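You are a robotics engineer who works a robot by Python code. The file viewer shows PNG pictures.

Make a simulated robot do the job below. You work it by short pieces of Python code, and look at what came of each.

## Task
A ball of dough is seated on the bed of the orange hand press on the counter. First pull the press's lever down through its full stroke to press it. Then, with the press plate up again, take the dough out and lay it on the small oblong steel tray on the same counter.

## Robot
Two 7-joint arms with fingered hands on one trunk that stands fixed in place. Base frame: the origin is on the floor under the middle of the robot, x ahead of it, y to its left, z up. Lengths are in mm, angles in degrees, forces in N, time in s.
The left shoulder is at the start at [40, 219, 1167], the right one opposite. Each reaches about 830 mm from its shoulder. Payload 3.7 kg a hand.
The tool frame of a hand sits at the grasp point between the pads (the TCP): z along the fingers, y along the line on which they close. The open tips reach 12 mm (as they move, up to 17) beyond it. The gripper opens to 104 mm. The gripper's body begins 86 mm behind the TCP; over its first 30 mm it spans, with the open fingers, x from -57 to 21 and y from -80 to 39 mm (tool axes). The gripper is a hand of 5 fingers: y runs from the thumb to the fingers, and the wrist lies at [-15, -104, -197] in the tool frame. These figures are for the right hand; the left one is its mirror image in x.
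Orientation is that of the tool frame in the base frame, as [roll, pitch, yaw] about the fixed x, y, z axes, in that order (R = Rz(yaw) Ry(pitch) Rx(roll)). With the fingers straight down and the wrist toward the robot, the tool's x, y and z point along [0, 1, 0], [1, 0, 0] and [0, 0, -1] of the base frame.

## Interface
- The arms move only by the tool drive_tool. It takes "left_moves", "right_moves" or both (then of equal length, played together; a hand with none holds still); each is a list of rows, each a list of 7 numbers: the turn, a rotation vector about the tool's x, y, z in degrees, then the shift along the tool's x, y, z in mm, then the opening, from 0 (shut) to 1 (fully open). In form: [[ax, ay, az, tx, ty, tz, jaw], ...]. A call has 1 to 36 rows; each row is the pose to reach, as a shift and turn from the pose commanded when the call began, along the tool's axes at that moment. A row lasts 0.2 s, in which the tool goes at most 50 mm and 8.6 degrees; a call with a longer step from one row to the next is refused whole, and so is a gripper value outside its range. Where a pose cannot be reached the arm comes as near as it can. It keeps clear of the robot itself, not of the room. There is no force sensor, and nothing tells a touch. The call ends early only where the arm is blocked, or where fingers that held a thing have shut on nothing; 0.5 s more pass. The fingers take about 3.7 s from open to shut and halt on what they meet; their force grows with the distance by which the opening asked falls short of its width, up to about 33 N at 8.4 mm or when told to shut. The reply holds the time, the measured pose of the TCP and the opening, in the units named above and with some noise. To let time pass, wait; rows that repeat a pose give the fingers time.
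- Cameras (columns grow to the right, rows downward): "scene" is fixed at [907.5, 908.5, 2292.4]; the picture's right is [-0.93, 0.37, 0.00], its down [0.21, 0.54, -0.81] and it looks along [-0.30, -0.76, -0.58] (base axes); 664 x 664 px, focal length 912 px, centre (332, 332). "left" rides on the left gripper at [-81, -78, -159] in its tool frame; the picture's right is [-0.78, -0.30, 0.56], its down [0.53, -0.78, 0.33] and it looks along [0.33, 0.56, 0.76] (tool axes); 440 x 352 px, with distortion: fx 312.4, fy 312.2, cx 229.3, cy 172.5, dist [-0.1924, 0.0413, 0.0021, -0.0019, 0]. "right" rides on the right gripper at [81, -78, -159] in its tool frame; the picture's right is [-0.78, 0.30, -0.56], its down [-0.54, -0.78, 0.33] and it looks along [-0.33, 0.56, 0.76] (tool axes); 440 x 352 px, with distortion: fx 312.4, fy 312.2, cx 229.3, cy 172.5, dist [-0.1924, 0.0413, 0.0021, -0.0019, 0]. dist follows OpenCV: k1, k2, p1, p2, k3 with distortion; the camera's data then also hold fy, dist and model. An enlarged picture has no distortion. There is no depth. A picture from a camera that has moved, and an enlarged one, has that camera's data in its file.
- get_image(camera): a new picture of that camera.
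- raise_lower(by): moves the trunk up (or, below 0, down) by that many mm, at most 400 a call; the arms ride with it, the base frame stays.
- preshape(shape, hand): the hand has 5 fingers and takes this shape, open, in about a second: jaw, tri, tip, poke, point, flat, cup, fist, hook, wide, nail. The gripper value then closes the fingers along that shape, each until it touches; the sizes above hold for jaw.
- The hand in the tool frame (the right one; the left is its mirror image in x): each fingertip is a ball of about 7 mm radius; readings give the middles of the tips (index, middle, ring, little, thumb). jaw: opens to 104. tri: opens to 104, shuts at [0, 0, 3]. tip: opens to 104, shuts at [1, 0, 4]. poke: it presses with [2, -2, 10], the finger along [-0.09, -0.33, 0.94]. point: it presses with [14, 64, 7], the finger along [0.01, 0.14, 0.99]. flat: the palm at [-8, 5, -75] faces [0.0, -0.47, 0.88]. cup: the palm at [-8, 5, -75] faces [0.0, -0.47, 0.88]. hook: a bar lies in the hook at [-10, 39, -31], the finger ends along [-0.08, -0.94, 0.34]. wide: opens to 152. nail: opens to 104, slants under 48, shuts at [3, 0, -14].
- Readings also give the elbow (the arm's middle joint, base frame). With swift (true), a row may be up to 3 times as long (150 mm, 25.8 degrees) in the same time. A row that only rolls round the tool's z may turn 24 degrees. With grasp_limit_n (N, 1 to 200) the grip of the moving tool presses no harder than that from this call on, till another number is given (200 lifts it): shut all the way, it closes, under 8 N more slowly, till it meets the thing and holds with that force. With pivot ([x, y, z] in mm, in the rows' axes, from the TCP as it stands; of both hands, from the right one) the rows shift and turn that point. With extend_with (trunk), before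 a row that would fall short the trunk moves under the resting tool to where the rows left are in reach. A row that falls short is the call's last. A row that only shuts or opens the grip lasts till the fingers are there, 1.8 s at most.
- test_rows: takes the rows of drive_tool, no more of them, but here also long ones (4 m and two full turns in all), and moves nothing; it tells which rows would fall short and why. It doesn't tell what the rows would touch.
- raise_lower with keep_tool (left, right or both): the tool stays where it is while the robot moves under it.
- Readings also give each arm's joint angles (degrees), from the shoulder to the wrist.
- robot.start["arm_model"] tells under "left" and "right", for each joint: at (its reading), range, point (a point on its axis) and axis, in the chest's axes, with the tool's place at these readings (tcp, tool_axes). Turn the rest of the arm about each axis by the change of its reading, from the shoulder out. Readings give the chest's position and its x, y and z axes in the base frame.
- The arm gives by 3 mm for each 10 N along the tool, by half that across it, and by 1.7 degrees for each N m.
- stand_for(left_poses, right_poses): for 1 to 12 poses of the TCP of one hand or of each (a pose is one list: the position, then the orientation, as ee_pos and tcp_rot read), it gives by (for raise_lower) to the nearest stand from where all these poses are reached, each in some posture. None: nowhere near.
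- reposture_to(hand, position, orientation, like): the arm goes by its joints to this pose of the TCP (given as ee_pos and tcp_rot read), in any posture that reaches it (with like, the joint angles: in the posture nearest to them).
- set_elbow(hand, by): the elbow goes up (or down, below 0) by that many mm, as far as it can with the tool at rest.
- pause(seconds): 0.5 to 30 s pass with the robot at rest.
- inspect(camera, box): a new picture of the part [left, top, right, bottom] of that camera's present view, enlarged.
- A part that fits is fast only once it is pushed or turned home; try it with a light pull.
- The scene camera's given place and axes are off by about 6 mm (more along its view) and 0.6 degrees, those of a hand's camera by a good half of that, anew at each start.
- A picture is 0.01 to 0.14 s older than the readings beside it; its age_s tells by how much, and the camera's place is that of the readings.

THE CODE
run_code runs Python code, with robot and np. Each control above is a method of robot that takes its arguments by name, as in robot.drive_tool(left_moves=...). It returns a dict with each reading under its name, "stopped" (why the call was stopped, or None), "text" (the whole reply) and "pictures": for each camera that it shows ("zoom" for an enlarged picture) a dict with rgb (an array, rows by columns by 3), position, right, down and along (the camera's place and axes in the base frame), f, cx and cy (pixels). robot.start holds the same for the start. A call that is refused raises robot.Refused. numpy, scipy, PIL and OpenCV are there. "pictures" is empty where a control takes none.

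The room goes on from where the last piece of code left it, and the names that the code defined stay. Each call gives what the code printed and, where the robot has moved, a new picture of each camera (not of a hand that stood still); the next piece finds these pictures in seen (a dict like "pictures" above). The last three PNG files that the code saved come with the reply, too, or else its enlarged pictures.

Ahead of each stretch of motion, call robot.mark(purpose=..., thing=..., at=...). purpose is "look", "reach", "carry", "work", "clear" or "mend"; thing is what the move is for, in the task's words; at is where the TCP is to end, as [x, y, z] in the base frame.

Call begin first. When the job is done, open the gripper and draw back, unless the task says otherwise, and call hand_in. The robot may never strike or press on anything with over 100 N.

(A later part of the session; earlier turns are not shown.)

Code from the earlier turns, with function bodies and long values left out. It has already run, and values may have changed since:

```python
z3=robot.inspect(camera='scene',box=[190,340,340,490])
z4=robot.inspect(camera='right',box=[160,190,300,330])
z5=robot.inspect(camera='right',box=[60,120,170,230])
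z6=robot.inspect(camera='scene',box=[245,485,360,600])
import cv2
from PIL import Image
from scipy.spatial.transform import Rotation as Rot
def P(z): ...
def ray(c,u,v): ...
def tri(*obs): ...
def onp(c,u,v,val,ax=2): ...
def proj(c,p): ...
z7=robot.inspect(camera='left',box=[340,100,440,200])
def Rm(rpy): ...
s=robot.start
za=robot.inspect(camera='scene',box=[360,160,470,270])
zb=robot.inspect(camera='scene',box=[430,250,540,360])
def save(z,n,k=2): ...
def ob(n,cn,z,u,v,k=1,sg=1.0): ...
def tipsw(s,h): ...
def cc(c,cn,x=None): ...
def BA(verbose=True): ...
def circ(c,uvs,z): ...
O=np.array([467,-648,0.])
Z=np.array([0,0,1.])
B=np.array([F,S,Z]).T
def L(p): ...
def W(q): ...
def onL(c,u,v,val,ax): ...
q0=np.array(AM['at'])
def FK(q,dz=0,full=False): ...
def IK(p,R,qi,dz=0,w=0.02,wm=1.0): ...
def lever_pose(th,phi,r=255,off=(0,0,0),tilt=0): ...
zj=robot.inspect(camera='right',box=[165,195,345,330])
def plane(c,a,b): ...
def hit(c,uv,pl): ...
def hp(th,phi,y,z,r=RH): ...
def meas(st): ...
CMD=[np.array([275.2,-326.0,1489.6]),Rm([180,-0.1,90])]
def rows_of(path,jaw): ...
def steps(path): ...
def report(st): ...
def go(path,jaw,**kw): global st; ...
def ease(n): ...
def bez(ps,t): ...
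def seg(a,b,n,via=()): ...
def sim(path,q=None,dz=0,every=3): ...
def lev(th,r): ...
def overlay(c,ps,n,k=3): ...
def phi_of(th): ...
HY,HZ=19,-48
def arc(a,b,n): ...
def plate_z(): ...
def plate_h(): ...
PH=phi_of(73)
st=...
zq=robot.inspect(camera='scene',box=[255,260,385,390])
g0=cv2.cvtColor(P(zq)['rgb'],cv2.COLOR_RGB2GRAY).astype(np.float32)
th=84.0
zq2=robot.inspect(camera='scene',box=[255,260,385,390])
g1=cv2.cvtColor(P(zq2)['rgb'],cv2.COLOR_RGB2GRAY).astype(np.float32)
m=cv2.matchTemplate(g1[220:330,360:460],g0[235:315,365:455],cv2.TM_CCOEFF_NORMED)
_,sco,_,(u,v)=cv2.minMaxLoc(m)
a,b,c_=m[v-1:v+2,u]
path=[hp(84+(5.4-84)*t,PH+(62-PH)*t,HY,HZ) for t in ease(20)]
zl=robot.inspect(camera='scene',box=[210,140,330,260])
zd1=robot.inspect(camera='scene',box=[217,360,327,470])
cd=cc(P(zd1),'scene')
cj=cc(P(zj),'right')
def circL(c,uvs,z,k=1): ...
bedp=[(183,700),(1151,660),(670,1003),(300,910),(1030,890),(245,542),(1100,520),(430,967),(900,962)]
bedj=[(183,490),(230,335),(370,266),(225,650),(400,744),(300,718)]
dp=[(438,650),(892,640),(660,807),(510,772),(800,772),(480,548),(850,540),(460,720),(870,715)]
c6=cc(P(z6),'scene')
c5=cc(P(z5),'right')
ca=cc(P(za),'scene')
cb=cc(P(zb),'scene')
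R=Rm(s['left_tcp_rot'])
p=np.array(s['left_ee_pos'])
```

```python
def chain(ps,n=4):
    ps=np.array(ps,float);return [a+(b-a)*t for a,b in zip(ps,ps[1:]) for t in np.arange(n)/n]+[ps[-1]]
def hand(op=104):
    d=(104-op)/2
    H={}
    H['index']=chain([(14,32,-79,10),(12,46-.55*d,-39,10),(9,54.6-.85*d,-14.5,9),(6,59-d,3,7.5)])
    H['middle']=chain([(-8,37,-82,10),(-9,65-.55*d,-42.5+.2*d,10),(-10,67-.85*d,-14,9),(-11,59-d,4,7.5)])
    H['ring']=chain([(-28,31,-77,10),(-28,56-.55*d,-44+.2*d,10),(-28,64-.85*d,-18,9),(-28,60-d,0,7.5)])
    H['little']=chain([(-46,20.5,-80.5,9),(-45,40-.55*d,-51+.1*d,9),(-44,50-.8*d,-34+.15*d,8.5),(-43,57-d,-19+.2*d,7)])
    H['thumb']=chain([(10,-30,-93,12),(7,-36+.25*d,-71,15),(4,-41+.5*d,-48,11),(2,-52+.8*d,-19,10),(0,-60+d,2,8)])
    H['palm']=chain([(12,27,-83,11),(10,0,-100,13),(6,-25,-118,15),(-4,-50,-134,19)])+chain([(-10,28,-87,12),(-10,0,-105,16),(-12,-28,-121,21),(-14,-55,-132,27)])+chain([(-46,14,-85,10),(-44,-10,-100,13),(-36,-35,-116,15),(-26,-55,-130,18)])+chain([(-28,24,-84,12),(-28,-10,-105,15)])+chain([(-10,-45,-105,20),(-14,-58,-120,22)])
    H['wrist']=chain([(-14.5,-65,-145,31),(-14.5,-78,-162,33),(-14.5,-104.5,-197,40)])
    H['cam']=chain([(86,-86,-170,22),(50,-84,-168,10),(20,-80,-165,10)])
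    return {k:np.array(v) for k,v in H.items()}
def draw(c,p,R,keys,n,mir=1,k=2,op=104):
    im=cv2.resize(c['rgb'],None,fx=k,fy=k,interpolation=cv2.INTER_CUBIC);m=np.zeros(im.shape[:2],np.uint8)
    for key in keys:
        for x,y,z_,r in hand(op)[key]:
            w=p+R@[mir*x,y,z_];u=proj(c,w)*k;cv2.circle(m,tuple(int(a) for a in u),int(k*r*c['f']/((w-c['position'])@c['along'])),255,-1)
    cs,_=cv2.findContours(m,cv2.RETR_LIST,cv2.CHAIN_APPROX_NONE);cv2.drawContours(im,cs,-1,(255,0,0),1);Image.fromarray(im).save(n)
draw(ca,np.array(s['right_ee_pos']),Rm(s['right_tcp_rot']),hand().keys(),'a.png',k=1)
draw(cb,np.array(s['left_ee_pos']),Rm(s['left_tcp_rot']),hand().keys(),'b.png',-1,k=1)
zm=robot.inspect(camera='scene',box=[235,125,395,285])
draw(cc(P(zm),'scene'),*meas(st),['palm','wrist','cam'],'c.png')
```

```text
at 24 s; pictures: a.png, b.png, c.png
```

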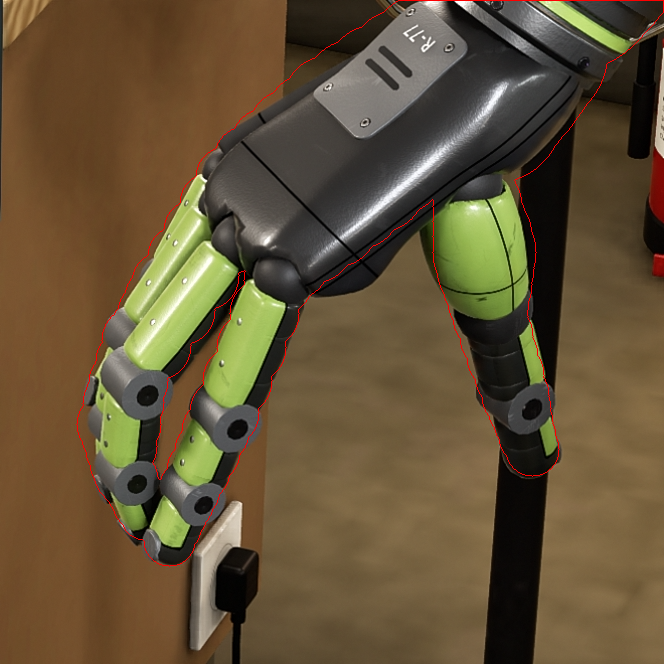

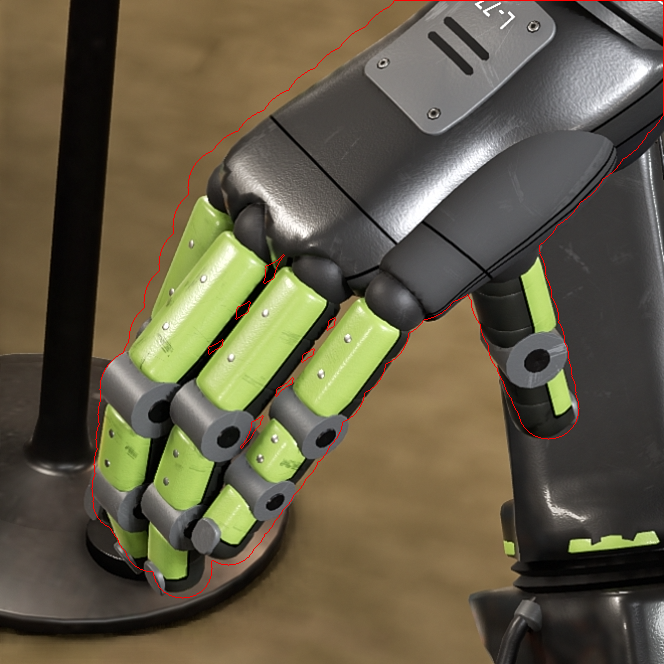

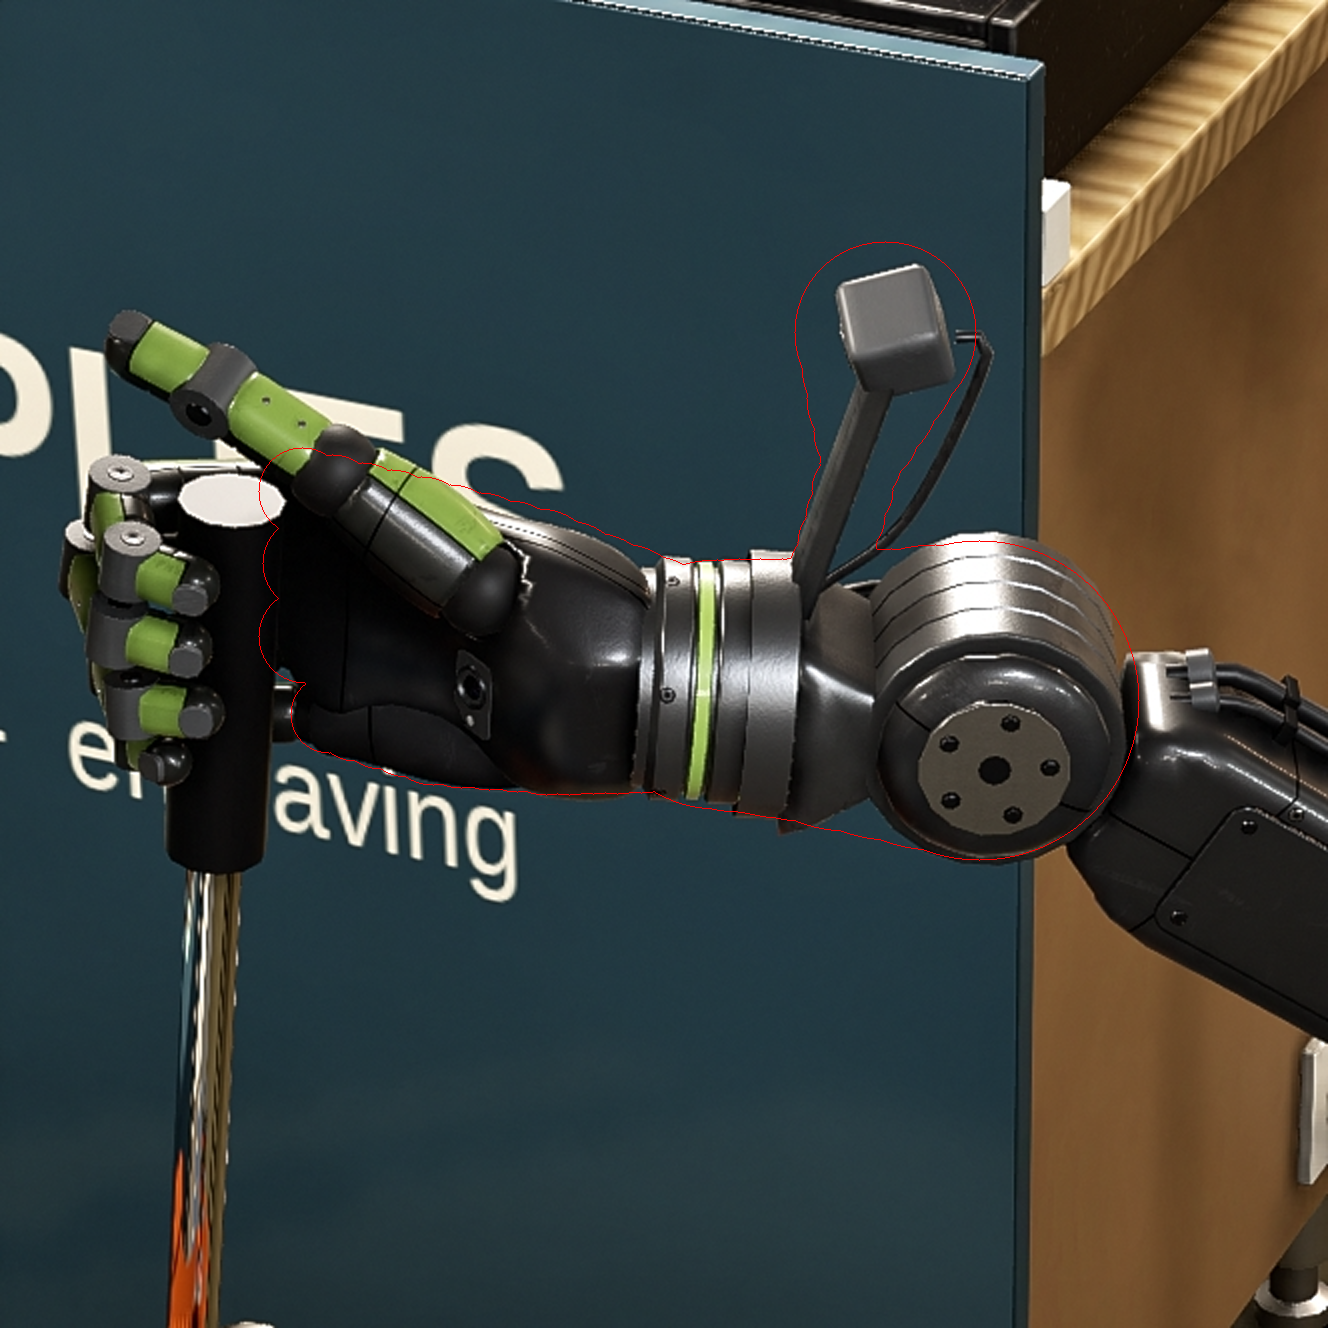

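```python
DC=np.array([1.5,-3,886.5]);ZP=995.7
def sd_cyl(p,c,r,z0,z1):
    a=np.hypot(p[:,0]-c[0],p[:,1]-c[1])-r;b=np.maximum(z0-p[:,2],p[:,2]-z1)
    return np.hypot(np.maximum(a,0),np.maximum(b,0))+np.minimum(np.maximum(a,b),0)
def sd_box(p,lo,hi):
    d=np.maximum(np.array(lo)-p,p-np.array(hi));return np.linalg.norm(np.maximum(d,0),axis=1)+np.minimum(d.max(1),0)
OBST=dict(plate=lambda p:sd_cyl(p,DC,90,ZP,1008),bed=lambda p:sd_cyl(p,DC,94,860,DC[2]),base=lambda p:sd_box(p,[-190,-113,850],[103,105,874]),
 col=lambda p:sd_box(p,[-180,-40,850],[-122,34,1183]),head=lambda p:sd_box(p,[-180,-40,1120],[43,34,1183]),counter=lambda p:sd_box(p,[-320,-2000,0],[282,260,855]),
 ster=lambda p:sd_box(p,[-150,-548,850],[5,-272,1115]),blue=lambda p:sd_box(p,[0,-548,850],[92,-272,905]))
def clear(p,R,op=104):
    out={}
    H=hand(op)
    for k,f in OBST.items():
        best=min((float((f(L(v[:,:3]@R.T+p))-v[:,3]).min()),n) for n,v in H.items())
        if best[0]<40:out[k]=(round(best[0],1),best[1])
    return out
def Rgrasp(yaw,pitch,roll,up=1):
    # L frame: approach -F, x up(+1)/down
    z=np.array([-1.,0,0]);x=np.array([0,0,up*1.]);R=np.array([x,np.cross(z,x),z]).T
    R=Rot.from_euler('y',-pitch,degrees=True).as_matrix()@R
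    R=Rot.from_euler('x',roll*up,degrees=True).as_matrix()@R
    return B@Rot.from_euler('z',yaw,degrees=True).as_matrix()@R
for up in (1,-1):
  for pitch in (20,25,30,35,40,45,50):
    H=hand(86);tips=np.array([H[k][-1,:3] for k in('index','middle','ring','little','thumb')])
    rolls=np.arange(-5,25,.25);hs=[(tips@Rgrasp(0,pitch,r,up).T)[:,2] for r in rolls]
    i=int(np.argmin([abs(h[:4].min()-h[4]) for h in hs]));R=Rgrasp(0,pitch,rolls[i],up);h=hs[i]
    p=W(DC+[0,0,9-h[4]])
    print(up,pitch,rolls[i],(L(tips@R.T+p)-DC).round().tolist(),clear(p,R,90))
```

```text
1 20 18.75 [[-5.0, 46.0, 46.0], [0.0, 51.0, 31.0], [10.0, 57.0, 18.0], [31.0, 57.0, 9.0], [-2.0, -48.0, 9.0]] {'plate': (24.8, 'index'), 'bed': (0.4, 'thumb'), 'base': (12.9, 'thumb'), 'counter': (31.9, 'thumb')}
1 25 17.25 [[-5.0, 47.0, 44.0], [1.0, 51.0, 29.0], [12.0, 56.0, 16.0], [34.0, 55.0, 9.0], [-2.0, -48.0, 9.0]] {'plate': (20.8, 'index'), 'bed': (0.4, 'thumb'), 'base': (12.9, 'thumb'), 'counter': (31.9, 'thumb')}
1 30 15.5 [[-6.0, 47.0, 41.0], [2.0, 51.0, 26.0], [14.0, 56.0, 14.0], [36.0, 54.0, 9.0], [-2.0, -49.0, 9.0]] {'plate': (15.9, 'palm'), 'bed': (0.5, 'thumb'), 'base': (13.0, 'thumb'), 'counter': (32.0, 'thumb')}
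1 35 13.75 [[-6.0, 48.0, 37.0], [3.0, 51.0, 23.0], [16.0, 55.0, 12.0], [39.0, 53.0, 9.0], [-2.0, -49.0, 9.0]] {'plate': (8.8, 'palm'), 'bed': (0.5, 'thumb'), 'base': (13.0, 'thumb'), 'counter': (32.0, 'thumb')}
1 40 11.75 [[-6.0, 48.0, 33.0], [4.0, 51.0, 20.0], [18.0, 54.0, 10.0], [41.0, 51.0, 9.0], [-2.0, -50.0, 9.0]] {'plate': (0.9, 'palm'), 'bed': (0.6, 'thumb'), 'base': (13.1, 'thumb'), 'counter': (32.1, 'thumb')}
1 45 10.25 [[-6.0, 49.0, 30.0], [5.0, 51.0, 18.0], [20.0, 54.0, 9.0], [43.0, 50.0, 10.0], [-1.0, -50.0, 9.0]] {'plate': (-7.1, 'palm'), 'bed': (0.6, 'thumb'), 'base': (13.1, 'thumb'), 'counter': (32.1, 'thumb')}
1 50 9.25 [[-7.0, 49.0, 28.0], [6.0, 51.0, 17.0], [21.0, 53.0, 9.0], [44.0, 50.0, 12.0], [-1.0, -50.0, 9.0]] {'plate': (-14.9, 'palm'), 'bed': (0.7, 'thumb'), 'base': (13.2, 'thumb'), 'counter': (32.2, 'thumb')}
-1 20 3.5 [[-1.0, -50.0, 9.0], [-8.0, -49.0, 25.0], [-10.0, -49.0, 42.0], [1.0, -45.0, 62.0], [-2.0, 51.0, 9.0]] {'plate': (8.6, 'palm'), 'bed': (0.9, 'thumb'), 'base': (13.4, 'thumb'), 'counter': (-5.6, 'cam')}
-1 25 3.25 [[-0.0, -50.0, 9.0], [-8.0, -49.0, 24.0], [-12.0, -49.0, 41.0], [-3.0, -45.0, 62.0], [-2.0, 51.0, 9.0]] {'plate': (2.0, 'palm'), 'bed': (0.9, 'thumb'), 'base': (13.4, 'thumb'), 'counter': (11.3, 'cam')}
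-1 30 3.25 [[0.0, -50.0, 9.0], [-9.0, -49.0, 23.0], [-14.0, -50.0, 40.0], [-7.0, -45.0, 61.0], [-2.0, 51.0, 9.0]] {'plate': (-5.6, 'palm'), 'bed': (0.9, 'thumb'), 'base': (13.4, 'thumb'), 'counter': (28.0, 'cam')}
-1 35 3.0 [[1.0, -50.0, 9.0], [-10.0, -50.0, 22.0], [-16.0, -50.0, 38.0], [-11.0, -46.0, 60.0], [-2.0, 51.0, 9.0]] {'plate': (-13.1, 'palm'), 'bed': (0.9, 'thumb'), 'base': (13.4, 'thumb'), 'counter': (32.4, 'thumb')}
-1 40 3.0 [[2.0, -50.0, 9.0], [-10.0, -50.0, 21.0], [-18.0, -50.0, 37.0], [-14.0, -46.0, 59.0], [-2.0, 51.0, 9.0]] {'plate': (-19.7, 'palm'), 'bed': (0.9, 'thumb'), 'base': (13.4, 'thumb'), 'counter': (32.4, 'thumb')}
-1 45 2.75 [[2.0, -50.0, 9.0], [-11.0, -50.0, 20.0], [-20.0, -50.0, 35.0], [-18.0, -46.0, 58.0], [-1.0, 51.0, 9.0]] {'plate': (-21.4, 'palm'), 'bed': (0.9, 'thumb'), 'base': (13.4, 'thumb'), 'counter': (32.4, 'thumb')}
-1 50 2.5 [[3.0, -50.0, 9.0], [-11.0, -50.0, 19.0], [-21.0, -50.0, 33.0], [-22.0, -46.0, 56.0], [-1.0, 51.0, 9.0]] {'plate': (-29.1, 'palm'), 'bed': (0.9, 'thumb'), 'base': (13.4, 'thumb'), 'counter': (32.4, 'thumb')}
at 24 s; pictures: none, as the robot has not moved
```

```python
TC=np.array([226,-308,857.]);TL=np.array([0.265,0.964,0]);TS=np.array([0.964,-0.265,0])
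def tray_h(a,b):
    d=np.stack([np.abs(a)-24,np.abs(b)-45],-1);r=np.linalg.norm(np.maximum(d,0),axis=-1)-10
    return np.where(r>31,855,857+np.clip(r,0,19)*22/19)
ga,gb=np.meshgrid(np.arange(-66,67,1.5),np.arange(-87,88,1.5));TP=(TC*[1,1,0]+ga[...,None]*TS+gb[...,None]*TL+tray_h(ga,gb)[...,None]*Z).reshape(-1,3)
from scipy.spatial import cKDTree
KT=cKDTree(TP);OBST['tray']=lambda p:KT.query(p)[0]
PITCH,ROLL=34,13.5
def grasp_pose(c,yaw,dz=0,pitch=PITCH,roll=ROLL):
    R=Rgrasp(yaw,pitch,roll);H=hand(81);t=np.array([H[k][-1,:3] for k in('ring','little','thumb')])@R.T
    m=((t[0]+t[1])/2+t[2])/2
    p=W(c)-m;p[2]=c[2]+9+dz-t[1,2]
    return p,R
G=grasp_pose(DC,25)
for op in (104,81):
    H=hand(op);print((L(np.array([H[k][-1,:3] for k in('index','middle','ring','little','thumb')])@G[1].T+G[0])-DC).round(1).tolist(),clear(*G,op))
for yaw in (0,10,20,30,40):print(yaw,clear(*grasp_pose(TC+[0,0,7],yaw),81),clear(*grasp_pose(TC+[0,0,7],yaw),92))
AD=W([np.cos(np.radians(15)),np.sin(np.radians(15)),0])-O
PRE=(G[0]+135*AD+[0,0,12],G[1])
out=hp(5.1,60,-18,45)
p1=seg(CMD,out,7,via=[hp(5.1,62,-20,-49)[0],hp(5.1,62,-18,-20)[0]])
hc=lev(5.1,272);print(np.array([R.T@(hc-p) for p,R in p1]))
p2=seg(out,PRE,24,via=[W([120,170,1432]),W([260,60,1100]),W([230,45,930])]);print(steps(p1+p2))
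print(np.array([R.T@(hc-p) for p,R in p2[:6]]))
q=sim(p1+p2);print([clear(*x) for x in p2[8:]])
q=sim(seg(PRE,G,6),q);print('carry')
q=sim(seg(G,grasp_pose(TC+[0,0,7],25),15,via=[W([230,50,930]),W([230,-300,1000])]),q)
```

```text
[[-39.6, 41.4, 40.9], [-33.2, 48.2, 26.7], [-23.2, 57.0, 15.4], [-0.2, 65.0, 12.9], [12.6, -60.7, 8.9]] {'plate': (7.2, 'palm'), 'bed': (0.9, 'thumb'), 'base': (13.4, 'thumb'), 'counter': (32.4, 'thumb')}
[[-34.9, 31.3, 38.3], [-28.5, 38.1, 24.0], [-18.4, 46.9, 12.7], [2.6, 54.3, 9.0], [7.9, -50.6, 11.6]] {'plate': (7.2, 'palm'), 'bed': (2.0, 'little'), 'base': (14.5, 'little'), 'counter': (33.5, 'little')}
0 {'counter': (11.0, 'little'), 'tray': (2.3, 'little')} {'counter': (11.3, 'thumb'), 'tray': (2.2, 'little')}
10 {'counter': (11.0, 'little'), 'tray': (4.0, 'little')} {'counter': (11.3, 'thumb'), 'tray': (1.4, 'little')}
20 {'counter': (11.0, 'little'), 'tray': (4.3, 'little')} {'counter': (11.3, 'thumb'), 'tray': (2.0, 'little')}
30 {'counter': (11.0, 'little'), 'tray': (4.8, 'little')} {'counter': (11.3, 'thumb'), 'tray': (3.2, 'little')}
40 {'counter': (11.0, 'little'), 'tray': (1.1, 'ring')} {'counter': (11.3, 'thumb'), 'tray': (-1.3, 'ring')}
[[-10.    9.6 -46.9]
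 [ -9.9  -1.8 -43.1]
 [ -9.9 -10.5 -33.6]
 [-10.  -15.3 -17.5]
 [-10.  -17.2   3.9]
 [-10.  -17.7  26.6]
 [-10.  -18.   45. ]]
(np.float64(42.96179185958072), np.float64(2.8431872400040086))
[[ -9.5 -10.5  56.7]
 [ -5.6  -1.   69.8]
 [  2.8  10.4  83.5]
 [ 16.6  23.5  97. ]
 [ 36.4  38.3 109.4]
 [ 62.2  54.3 119.8]]
0 [  6.4 102.5  22.5  65.9  94.5 -26.6  84. ] 0.1 tcp [ -40.    7. 1431.] elb,wr [[381.0, 210.0, 1245.0], [143.0, 131.0, 1398.0]]
3 [  5.3 101.1  27.3  59.7 101.  -30.1  72.9] 0.0 tcp [ -48.   45. 1431.] elb,wr [[379.0, 210.0, 1239.0], [137.0, 166.0, 1399.0]]
6 [ 20.9  91.1  33.8  62.8  85.5 -45.6  69.9] 0.0 tcp [ -19.  100. 1429.] elb,wr [[375.0, 217.0, 1189.0], [168.0, 219.0, 1397.0]]
9 [ 25.7  80.7  48.6  77.3  64.1 -64.4  74.6] 0.0 tcp [  27.  117. 1417.] elb,wr [[363.0, 202.0, 1140.0], [221.0, 226.0, 1396.0]]
12 [ 22.3  67.9  64.   99.2  51.1 -82.8  75.9] 0.0 tcp [  89.  121. 1364.] elb,wr [[360.0, 178.0, 1076.0], [292.0, 214.0, 1359.0]]
15 [ 13.4  51.1  75.3 123.3  44.6 -93.6  75.3] 0.0 tcp [ 149.  108. 1268.] elb,wr [[389.0, 149.0, 990.0], [361.0, 181.0, 1280.0]]
18 [  2.7  27.6  77.6 141.6  36.6 -88.7  71.1] 0.0 tcp [ 191.   84. 1150.] elb,wr [[478.0, 103.0, 896.0], [408.0, 132.0, 1180.0]]
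21 [ -3.8   3.3  68.8 144.   23.1 -68.2  62. ] 8.3 tcp [ 204.   60. 1042.] elb,wr [[590.0, 35.0, 852.0], [416.0, 91.0, 1082.0]]
24 [ -2.2  -9.3  57.9 139.2   1.5 -55.   60.7] 0.0 tcp [188.  43. 968.] elb,wr [[632.0, -24.0, 852.0], [404.0, 39.0, 1025.0]]
27 [  3.  -10.5  52.8 130.2 -14.6 -49.5  64.4] 0.0 tcp [154.  31. 932.] elb,wr [[616.0, -50.0, 854.0], [367.0, 7.0, 998.0]]
30 [  8.2  -7.8  49.7 122.9 -26.  -49.6  68.8] 0.0 tcp [121.  25. 922.] elb,wr [[586.0, -61.0, 856.0], [330.0, -16.0, 993.0]]
[{}, {}, {}, {}, {}, {}, {}, {}, {}, {}, {}, {}, {}, {}, {'base': (35.4, 'ring')}, {'base': (32.8, 'ring')}]
0 [  9.8  -5.9  48.9 119.7 -27.4 -49.3  70.3] 0.0 tcp [106.  20. 921.] elb,wr [[572.0, -60.0, 857.0], [314.0, -20.0, 992.0]]
3 [ 19.    1.6  46.7 102.6 -33.9 -45.6  75.9] 0.0 tcp [ 30.  -0. 914.] elb,wr [[508.0, -66.0, 873.0], [238.0, -40.0, 985.0]]
5 [ 24.1   5.2  45.9  92.6 -37.7 -42.7  79.6] 0.0 tcp [ -9. -10. 910.] elb,wr [[477.0, -70.0, 886.0], [200.0, -50.0, 981.0]]
carry
0 [ 20.1   3.   45.6  99.7 -35.4 -45.3  78.1] 0.0 tcp [ 18.  -5. 913.] elb,wr [[499.0, -65.0, 876.0], [227.0, -45.0, 984.0]]
3 [  8.9  -7.8  40.4 121.5 -37.  -52.9  77.8] 0.0 tcp [117. -22. 928.] elb,wr [[583.0, -67.0, 858.0], [325.0, -63.0, 999.0]]
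6 [  4.1 -18.1  20.  129.1 -59.6 -60.6  88.7] 0.0 tcp [ 191. -114.  947.] elb,wr [[643.0, -94.0, 866.0], [399.0, -154.0, 1018.0]]
9 [  8.9 -17.3  -0.6 115.5 -77.7 -74.9 104.9] 0.0 tcp [ 219. -233.  946.] elb,wr [[627.0, -114.0, 872.0], [427.0, -273.0, 1016.0]]
12 [ 15.2 -14.   -8.4  98.7 -79.4 -82.7 117.9] 0.0 tcp [ 219. -303.  914.] elb,wr [[593.0, -127.0, 876.0], [427.0, -344.0, 985.0]]
14 [ 16.1 -11.5 -10.6  92.6 -77.7 -84.2 124. ] 0.0 tcp [ 216. -315.  888.] elb,wr [[580.0, -121.0, 875.0], [424.0, -355.0, 959.0]]
at 24 s; pictures: none, as the robot has not moved
```

```python
YAW=50
G=grasp_pose(DC,YAW)
AD=W([np.cos(np.radians(YAW-10)),np.sin(np.radians(YAW-10)),0])-O
PRE=(G[0]+135*AD+[0,0,12],G[1]);print(L(PRE[0]))
p2=seg(out,PRE,20,via=[W([30,190,1430]),W([150,150,1100]),W([150,120,935])]);print(steps(p1+p2))
print(np.array([R.T@(hc-p) for p,R in p2[:6]]))
q=sim(p1+p2);print([clear(*x) for x in p2[4:]])
p3=seg(PRE,G,6);q=sim(p3,q);print('carry',clear(*G))
PL=grasp_pose(TC+[0,0,7],25)
p4=seg(G,PL,15,via=[W([200,130,920]),W([150,-200,950]),W([220,-315,950])]);q=sim(p4,q)
r=robot.test_rows(right_moves=rows_of((p1+p2)[::2]+p3[1::2]+p4,1));print(r['text'])
```

```text
[ 98.6  72.7 922.5]
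(np.float64(49.20338183647245), np.float64(2.5131625344034054))
[[ -8.  -17.9  56.4]
 [ -0.9 -16.1  69.5]
 [ 13.  -11.9  82.9]
 [ 34.8  -4.7  95.4]
 [ 64.9   5.6 105.2]
 [102.5  19.  111. ]]
0 [  6.4 102.5  22.5  65.9  94.5 -26.6  84. ] 0.1 tcp [ -40.    7. 1431.] elb,wr [[381.0, 210.0, 1245.0], [143.0, 131.0, 1398.0]]
3 [  5.3 101.1  27.3  59.7 101.  -30.1  72.9] 0.0 tcp [ -48.   45. 1431.] elb,wr [[379.0, 210.0, 1239.0], [137.0, 166.0, 1399.0]]
6 [ 20.9  91.1  33.8  62.8  85.5 -45.6  69.9] 0.0 tcp [ -19.  100. 1429.] elb,wr [[375.0, 217.0, 1189.0], [168.0, 219.0, 1397.0]]
9 [ 26.2  83.4  45.   68.4  71.5 -60.   66.5] 0.0 tcp [   5.  130. 1409.] elb,wr [[366.0, 207.0, 1154.0], [196.0, 245.0, 1390.0]]
12 [ 21.9  66.9  65.9  86.2  57.1 -77.2  60.3] 0.0 tcp [  48.  150. 1330.] elb,wr [[361.0, 177.0, 1071.0], [244.0, 258.0, 1327.0]]
15 [ 11.5  45.9  80.  105.6  53.2 -82.9  51.1] 0.0 tcp [  94.  149. 1198.] elb,wr [[404.0, 138.0, 966.0], [294.0, 247.0, 1215.0]]
18 [  3.9  24.4  82.3 115.4  51.6 -75.   38.8] 0.0 tcp [ 123.  132. 1063.] elb,wr [[485.0, 90.0, 888.0], [327.0, 216.0, 1100.0]]
21 [  1.7  11.5  77.5 115.9  46.  -63.7  29.2] 0.0 tcp [126. 107. 970.] elb,wr [[539.0, 48.0, 861.0], [331.0, 178.0, 1023.0]]
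24 [  3.4   7.4  71.6 114.   36.9 -57.3  26.9] 0.0 tcp [110.  84. 929.] elb,wr [[547.0, 25.0, 856.0], [316.0, 142.0, 995.0]]
26 [  5.2   7.1  68.7 113.   31.2 -56.   27.7] 0.0 tcp [ 99.  73. 922.] elb,wr [[540.0, 15.0, 857.0], [304.0, 124.0, 993.0]]
[{}, {}, {}, {}, {}, {}, {}, {}, {}, {}, {}, {}, {}, {}, {}, {'base': (37.4, 'ring')}]
0 [  7.1   7.5  66.8 111.2  28.9 -54.8  28.2] 0.0 tcp [ 86.  62. 921.] elb,wr [[532.0, 9.0, 859.0], [292.0, 114.0, 992.0]]
3 [ 16.6   9.2  59.6 100.3  19.  -48.7  29.6] 0.0 tcp [ 26.  12. 914.] elb,wr [[489.0, -22.0, 873.0], [232.0, 63.0, 985.0]]
5 [ 21.6  10.2  56.7  93.4  14.6 -44.9  30.4] 0.0 tcp [ -5. -14. 910.] elb,wr [[468.0, -37.0, 884.0], [201.0, 38.0, 981.0]]
carry {'plate': (7.2, 'palm'), 'bed': (0.9, 'thumb'), 'base': (13.4, 'thumb'), 'counter': (32.4, 'thumb')}
0 [ 17.3   7.9  58.8 100.6  16.3 -47.7  31.1] 0.0 tcp [ 25.   4. 912.] elb,wr [[491.0, -30.0, 873.0], [232.0, 53.0, 983.0]]
3 [ 10.4  -5.8  60.1 121.9  10.6 -52.2  35.7] 0.0 tcp [116.   2. 923.] elb,wr [[569.0, -58.0, 857.0], [326.0, 34.0, 994.0]]
6 [  8.7 -23.   36.6 129.4 -30.2 -46.7  60.1] 0.1 tcp [ 169. -117.  935.] elb,wr [[644.0, -123.0, 877.0], [381.0, -107.0, 1006.0]]
9 [  9.6 -21.9   7.5 113.7 -72.8 -60.8  99.6] 0.0 tcp [ 197. -250.  932.] elb,wr [[640.0, -130.0, 880.0], [409.0, -263.0, 1003.0]]
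12 [ 14.4 -17.2  -4.4  98.  -81.  -76.1 117.3] 0.0 tcp [ 214. -309.  908.] elb,wr [[607.0, -134.0, 880.0], [424.0, -341.0, 978.0]]
14 [ 15.6 -14.3  -7.8  92.6 -80.4 -81.2 123.4] 0.0 tcp [ 216. -315.  888.] elb,wr [[592.0, -129.0, 877.0], [424.0, -355.0, 959.0]]
every row is in reach
right fingertips at the last pose, as now bent (base frame): [[516.0, -266.0, 916.0], [506.0, -267.0, 901.0], [495.0, -262.0, 888.0], [482.0, -272.0, 874.0], [524.0, -298.0, 965.0]]
at 24 s; pictures: scene
```

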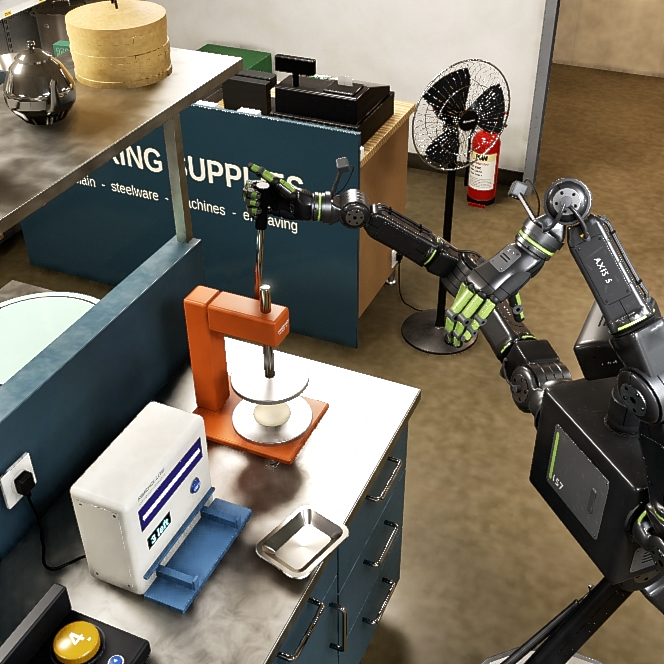

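```python
robot.mark(purpose='clear',thing="the press's lever",at=out[0].round().tolist())
go([tuple(CMD)]+p1,1);print(plate_h())
```

```text
stopped None t 27.3 L [ -17.8   97.5 1431.4] err(tool) [ 2.8 -2.6  1.9] rot [-0.3  0.   0. ]
open 40.1 tips [[7.9, 33.1, -15.8], [-9.7, 36.6, -9.2], [-28.0, 31.4, -15.6], [-46.9, 22.2, -31.5], [49.6, 47.7, -40.7]] 
q [26.8, 91.0, 28.2, 64.8, 83.5, -46.0, 72.2] elbow [ 375.1  216.9 1188.9] chest [0.9, -3.0, 1166.5]
1007.2999999998842
at 27 s; pictures: scene, right, 072_zoom.png
```

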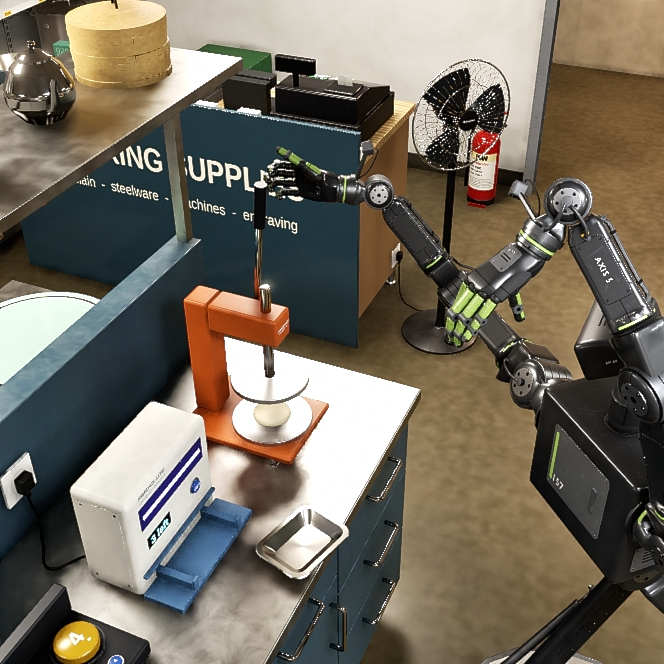

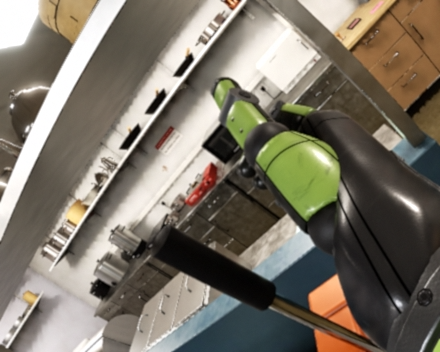

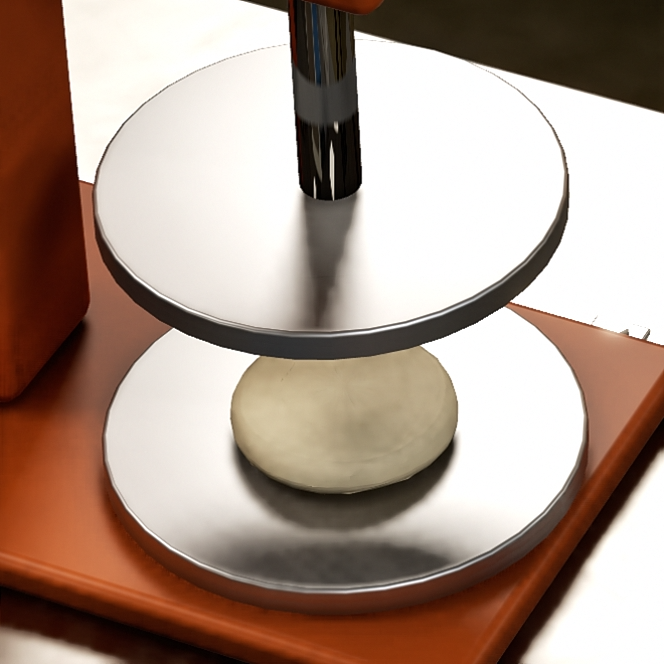

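```python
robot.mark(purpose='reach',thing='the dough',at=G[0].round().tolist())
p2=seg(CMD,PRE,22,via=[W([30,190,1430]),W([150,150,1100]),W([150,120,935])])
go(p2,1)
if not st['stopped']:
    st=robot.preshape(shape='jaw',hand='right');report(st)
zs1=robot.inspect(camera='scene',box=[230,330,390,490]);draw(cc(P(zs1),'scene'),*meas(st),hand().keys(),'a.png')
gi=robot.get_image(camera='right')['pictures']['right']
def ring(c,r,z,n=36):return [W([c[0]+r*np.cos(t),c[1]+r*np.sin(t),z]) for t in np.arange(n)*2*np.pi/n]
overlay(cc(gi,'right'),ring(DC,94,886.5)+ring(DC,90,1007.7)+ring(DC,44.5,895.5),'b.png')
```

```text
stopped None t 32.7 L [100.6  71.8 923.2] err(tool) [ 0.7 -1.9 -1.1] rot [-0.2 -0.1  0.1]
open 40.1 tips [[7.9, 33.1, -15.8], [-9.7, 36.6, -9.2], [-28.0, 31.4, -15.6], [-46.9, 22.2, -31.5], [49.6, 47.7, -40.7]] 
q [13.9, 3.7, 74.4, 114.2, 30.1, -61.4, 18.2] elbow [520.6 -30.1 864. ] chest [0.3, -2.2, 1168.1]
stopped None t 33.6 L [100.6  71.8 923.6] err(tool) [ 1.  -1.8 -1.4] rot [-0.2 -0.1  0. ]
open 96.2 tips [[5.4, 55.5, 3.5], [-10.7, 57.6, 3.4], [-27.2, 56.9, 0.8], [-44.3, 57.4, -19.1], [3.7, -55.0, 2.3]] 
q [13.9, 3.7, 74.4, 114.2, 30.1, -61.4, 18.1] elbow [520.6 -30.1 864. ] chest [0.4, -2.2, 1168.1]
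at 34 s; pictures: scene, right, a.png, b.png
```

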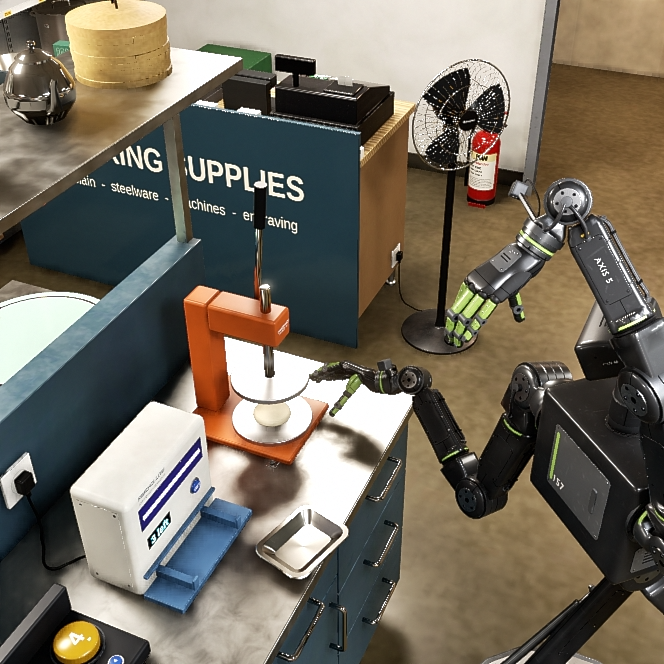

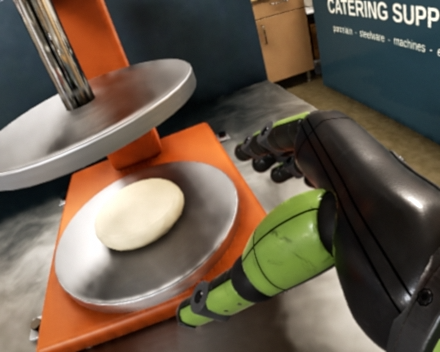

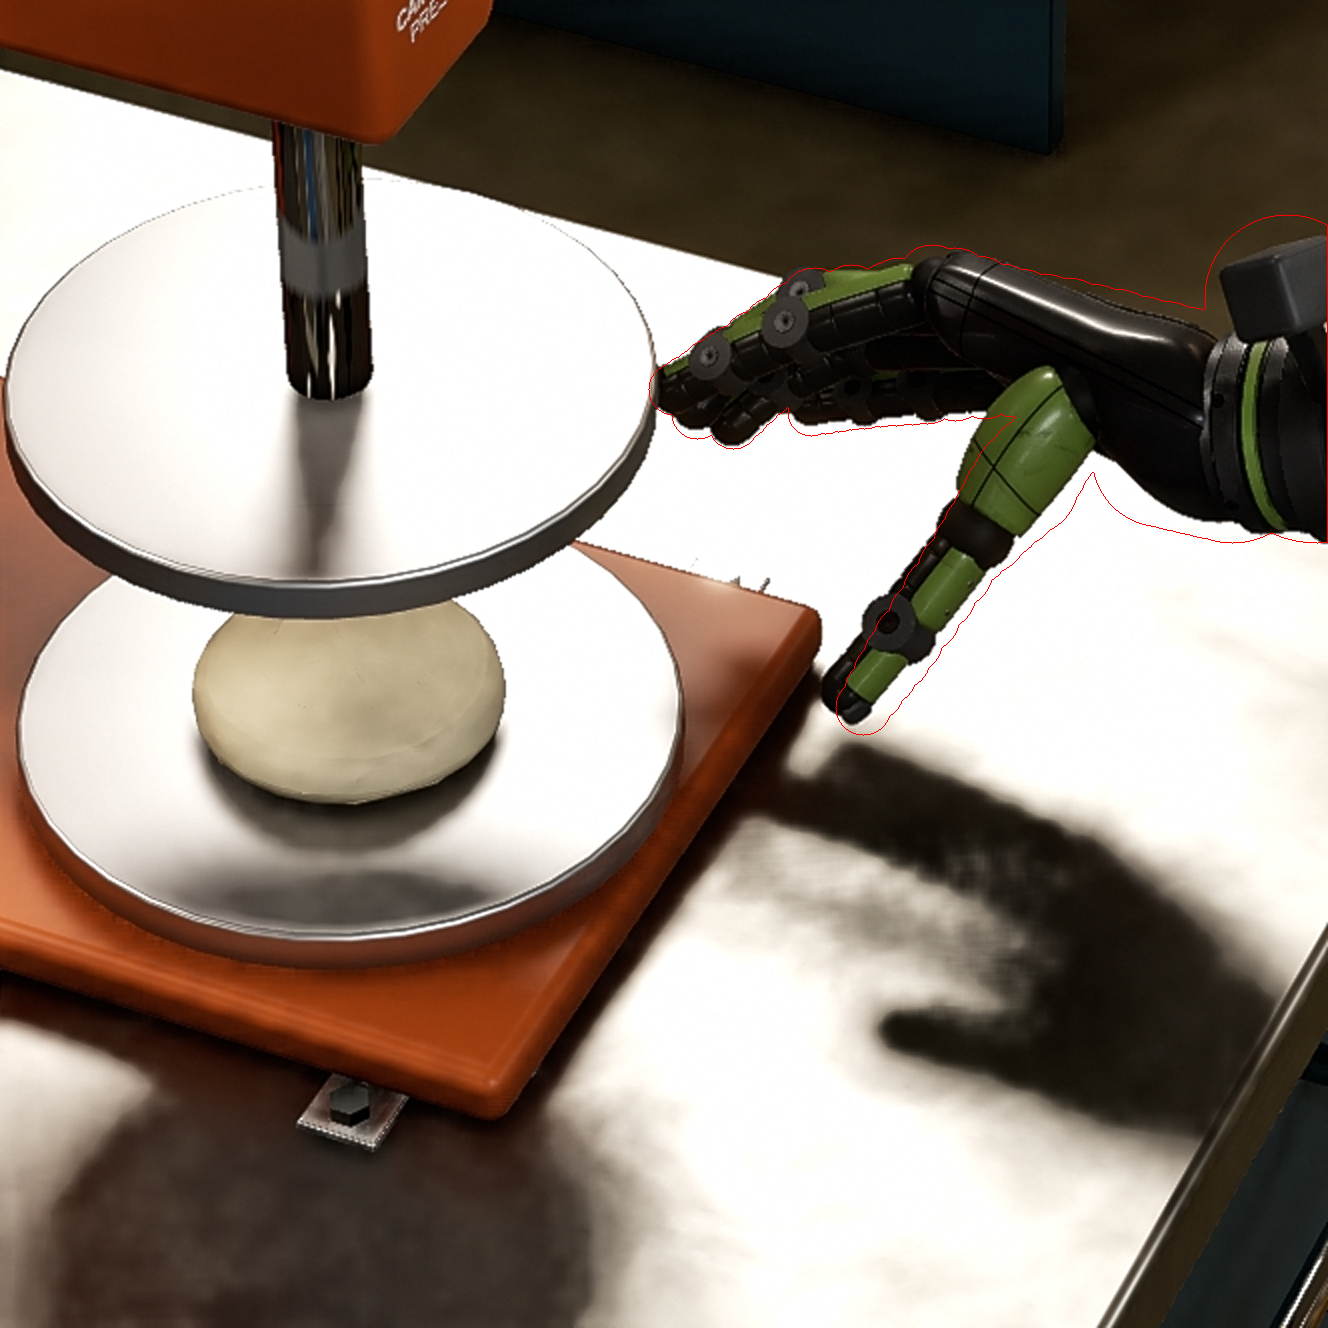

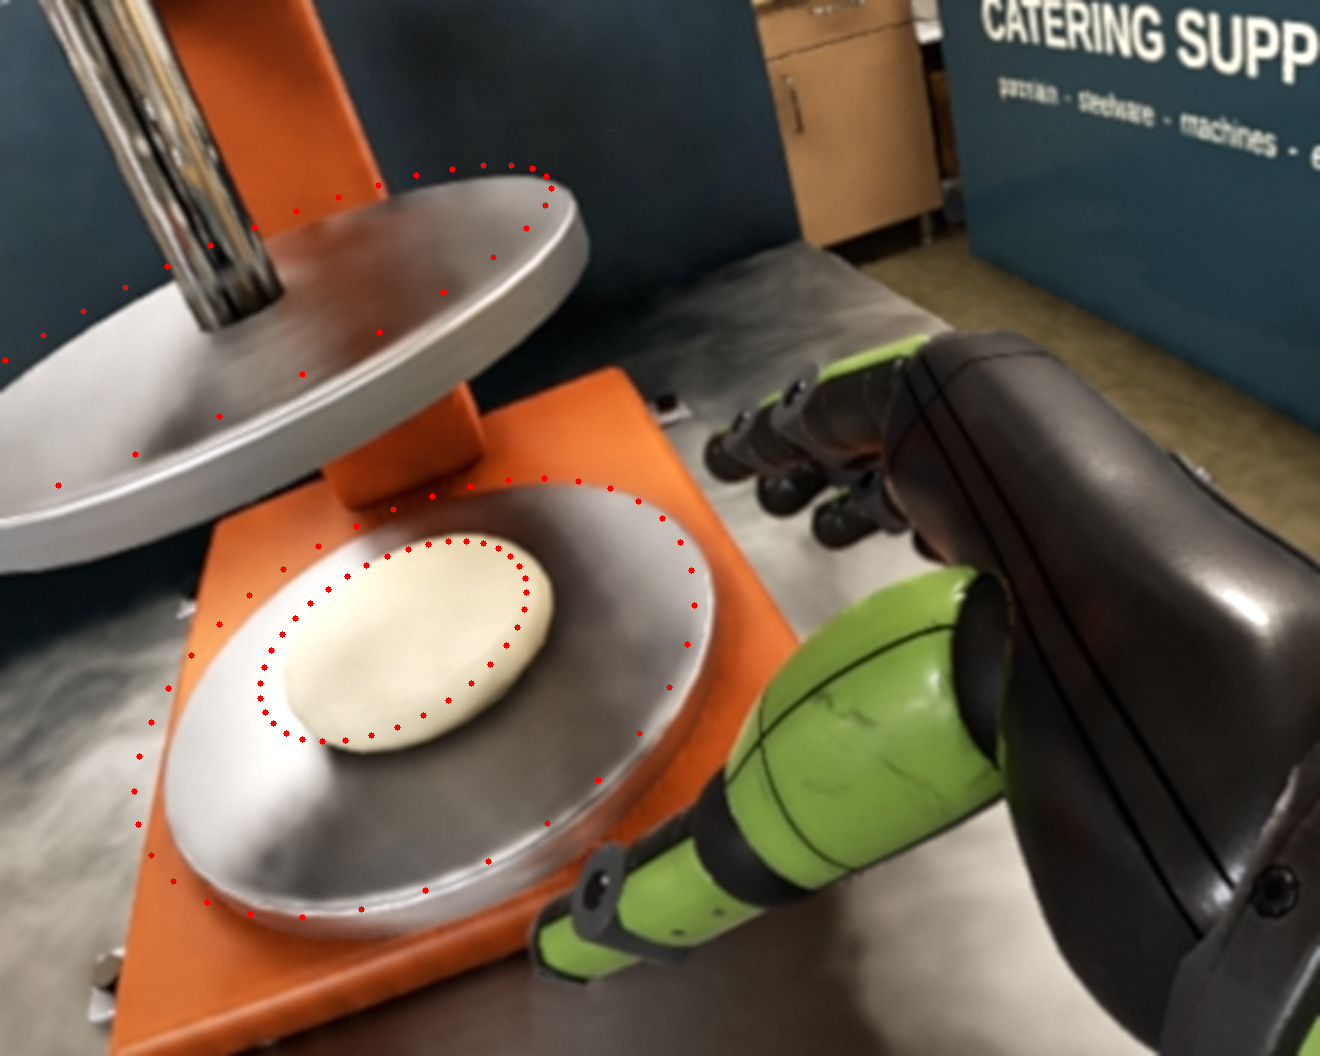

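```python
r_=robot.get_image(camera='right');gi=r_['pictures']['right'];print(r_.keys())
print(proj(gi,tipsw(st,'right'))*3, proj(cc(gi,'right'),tipsw(st,'right'))*3)
c0=robot.start['pictures']['right']
nom=np.array([[6,59,3],[-11,59,4],[-28,60,0],[-43,57,-19],[0,-60,2]])@Rm(s['right_tcp_rot']).T+s['right_ee_pos']
print(proj(c0,nom)*3)
overlay(c0,nom,'a.png');save(gi,'b.png',3)
p,R=meas(st);print(R.T@(gi['position']-p),Rm(s['right_tcp_rot']).T@(c0['position']-s['right_ee_pos']))
print(FK(np.array(st['right_joint angles']))[0]-p, FK(q0)[0]-s['right_ee_pos'])
```

```text
dict_keys(['stopped', 'text', 'taken', 'pictures'])
[[722.5 477.3]
 [775.3 507. ]
 [830.3 541.4]
 [936.3 551.3]
 [560.8 947.3]] [[731.3 469.6]
 [782.9 499.3]
 [836.7 533.7]
 [941.  543.8]
 [571.6 927.1]]
[[728.2 468.8]
 [778.  508.2]
 [838.7 536.1]
 [932.6 553.5]
 [574.6 980.9]]
[  80.9  -77.6 -158. ] [  82.4  -78.7 -159.4]
[0.2 2.  1.5] [-0.1  4.7  1.9]
at 34 s; pictures: a.png, b.png
```

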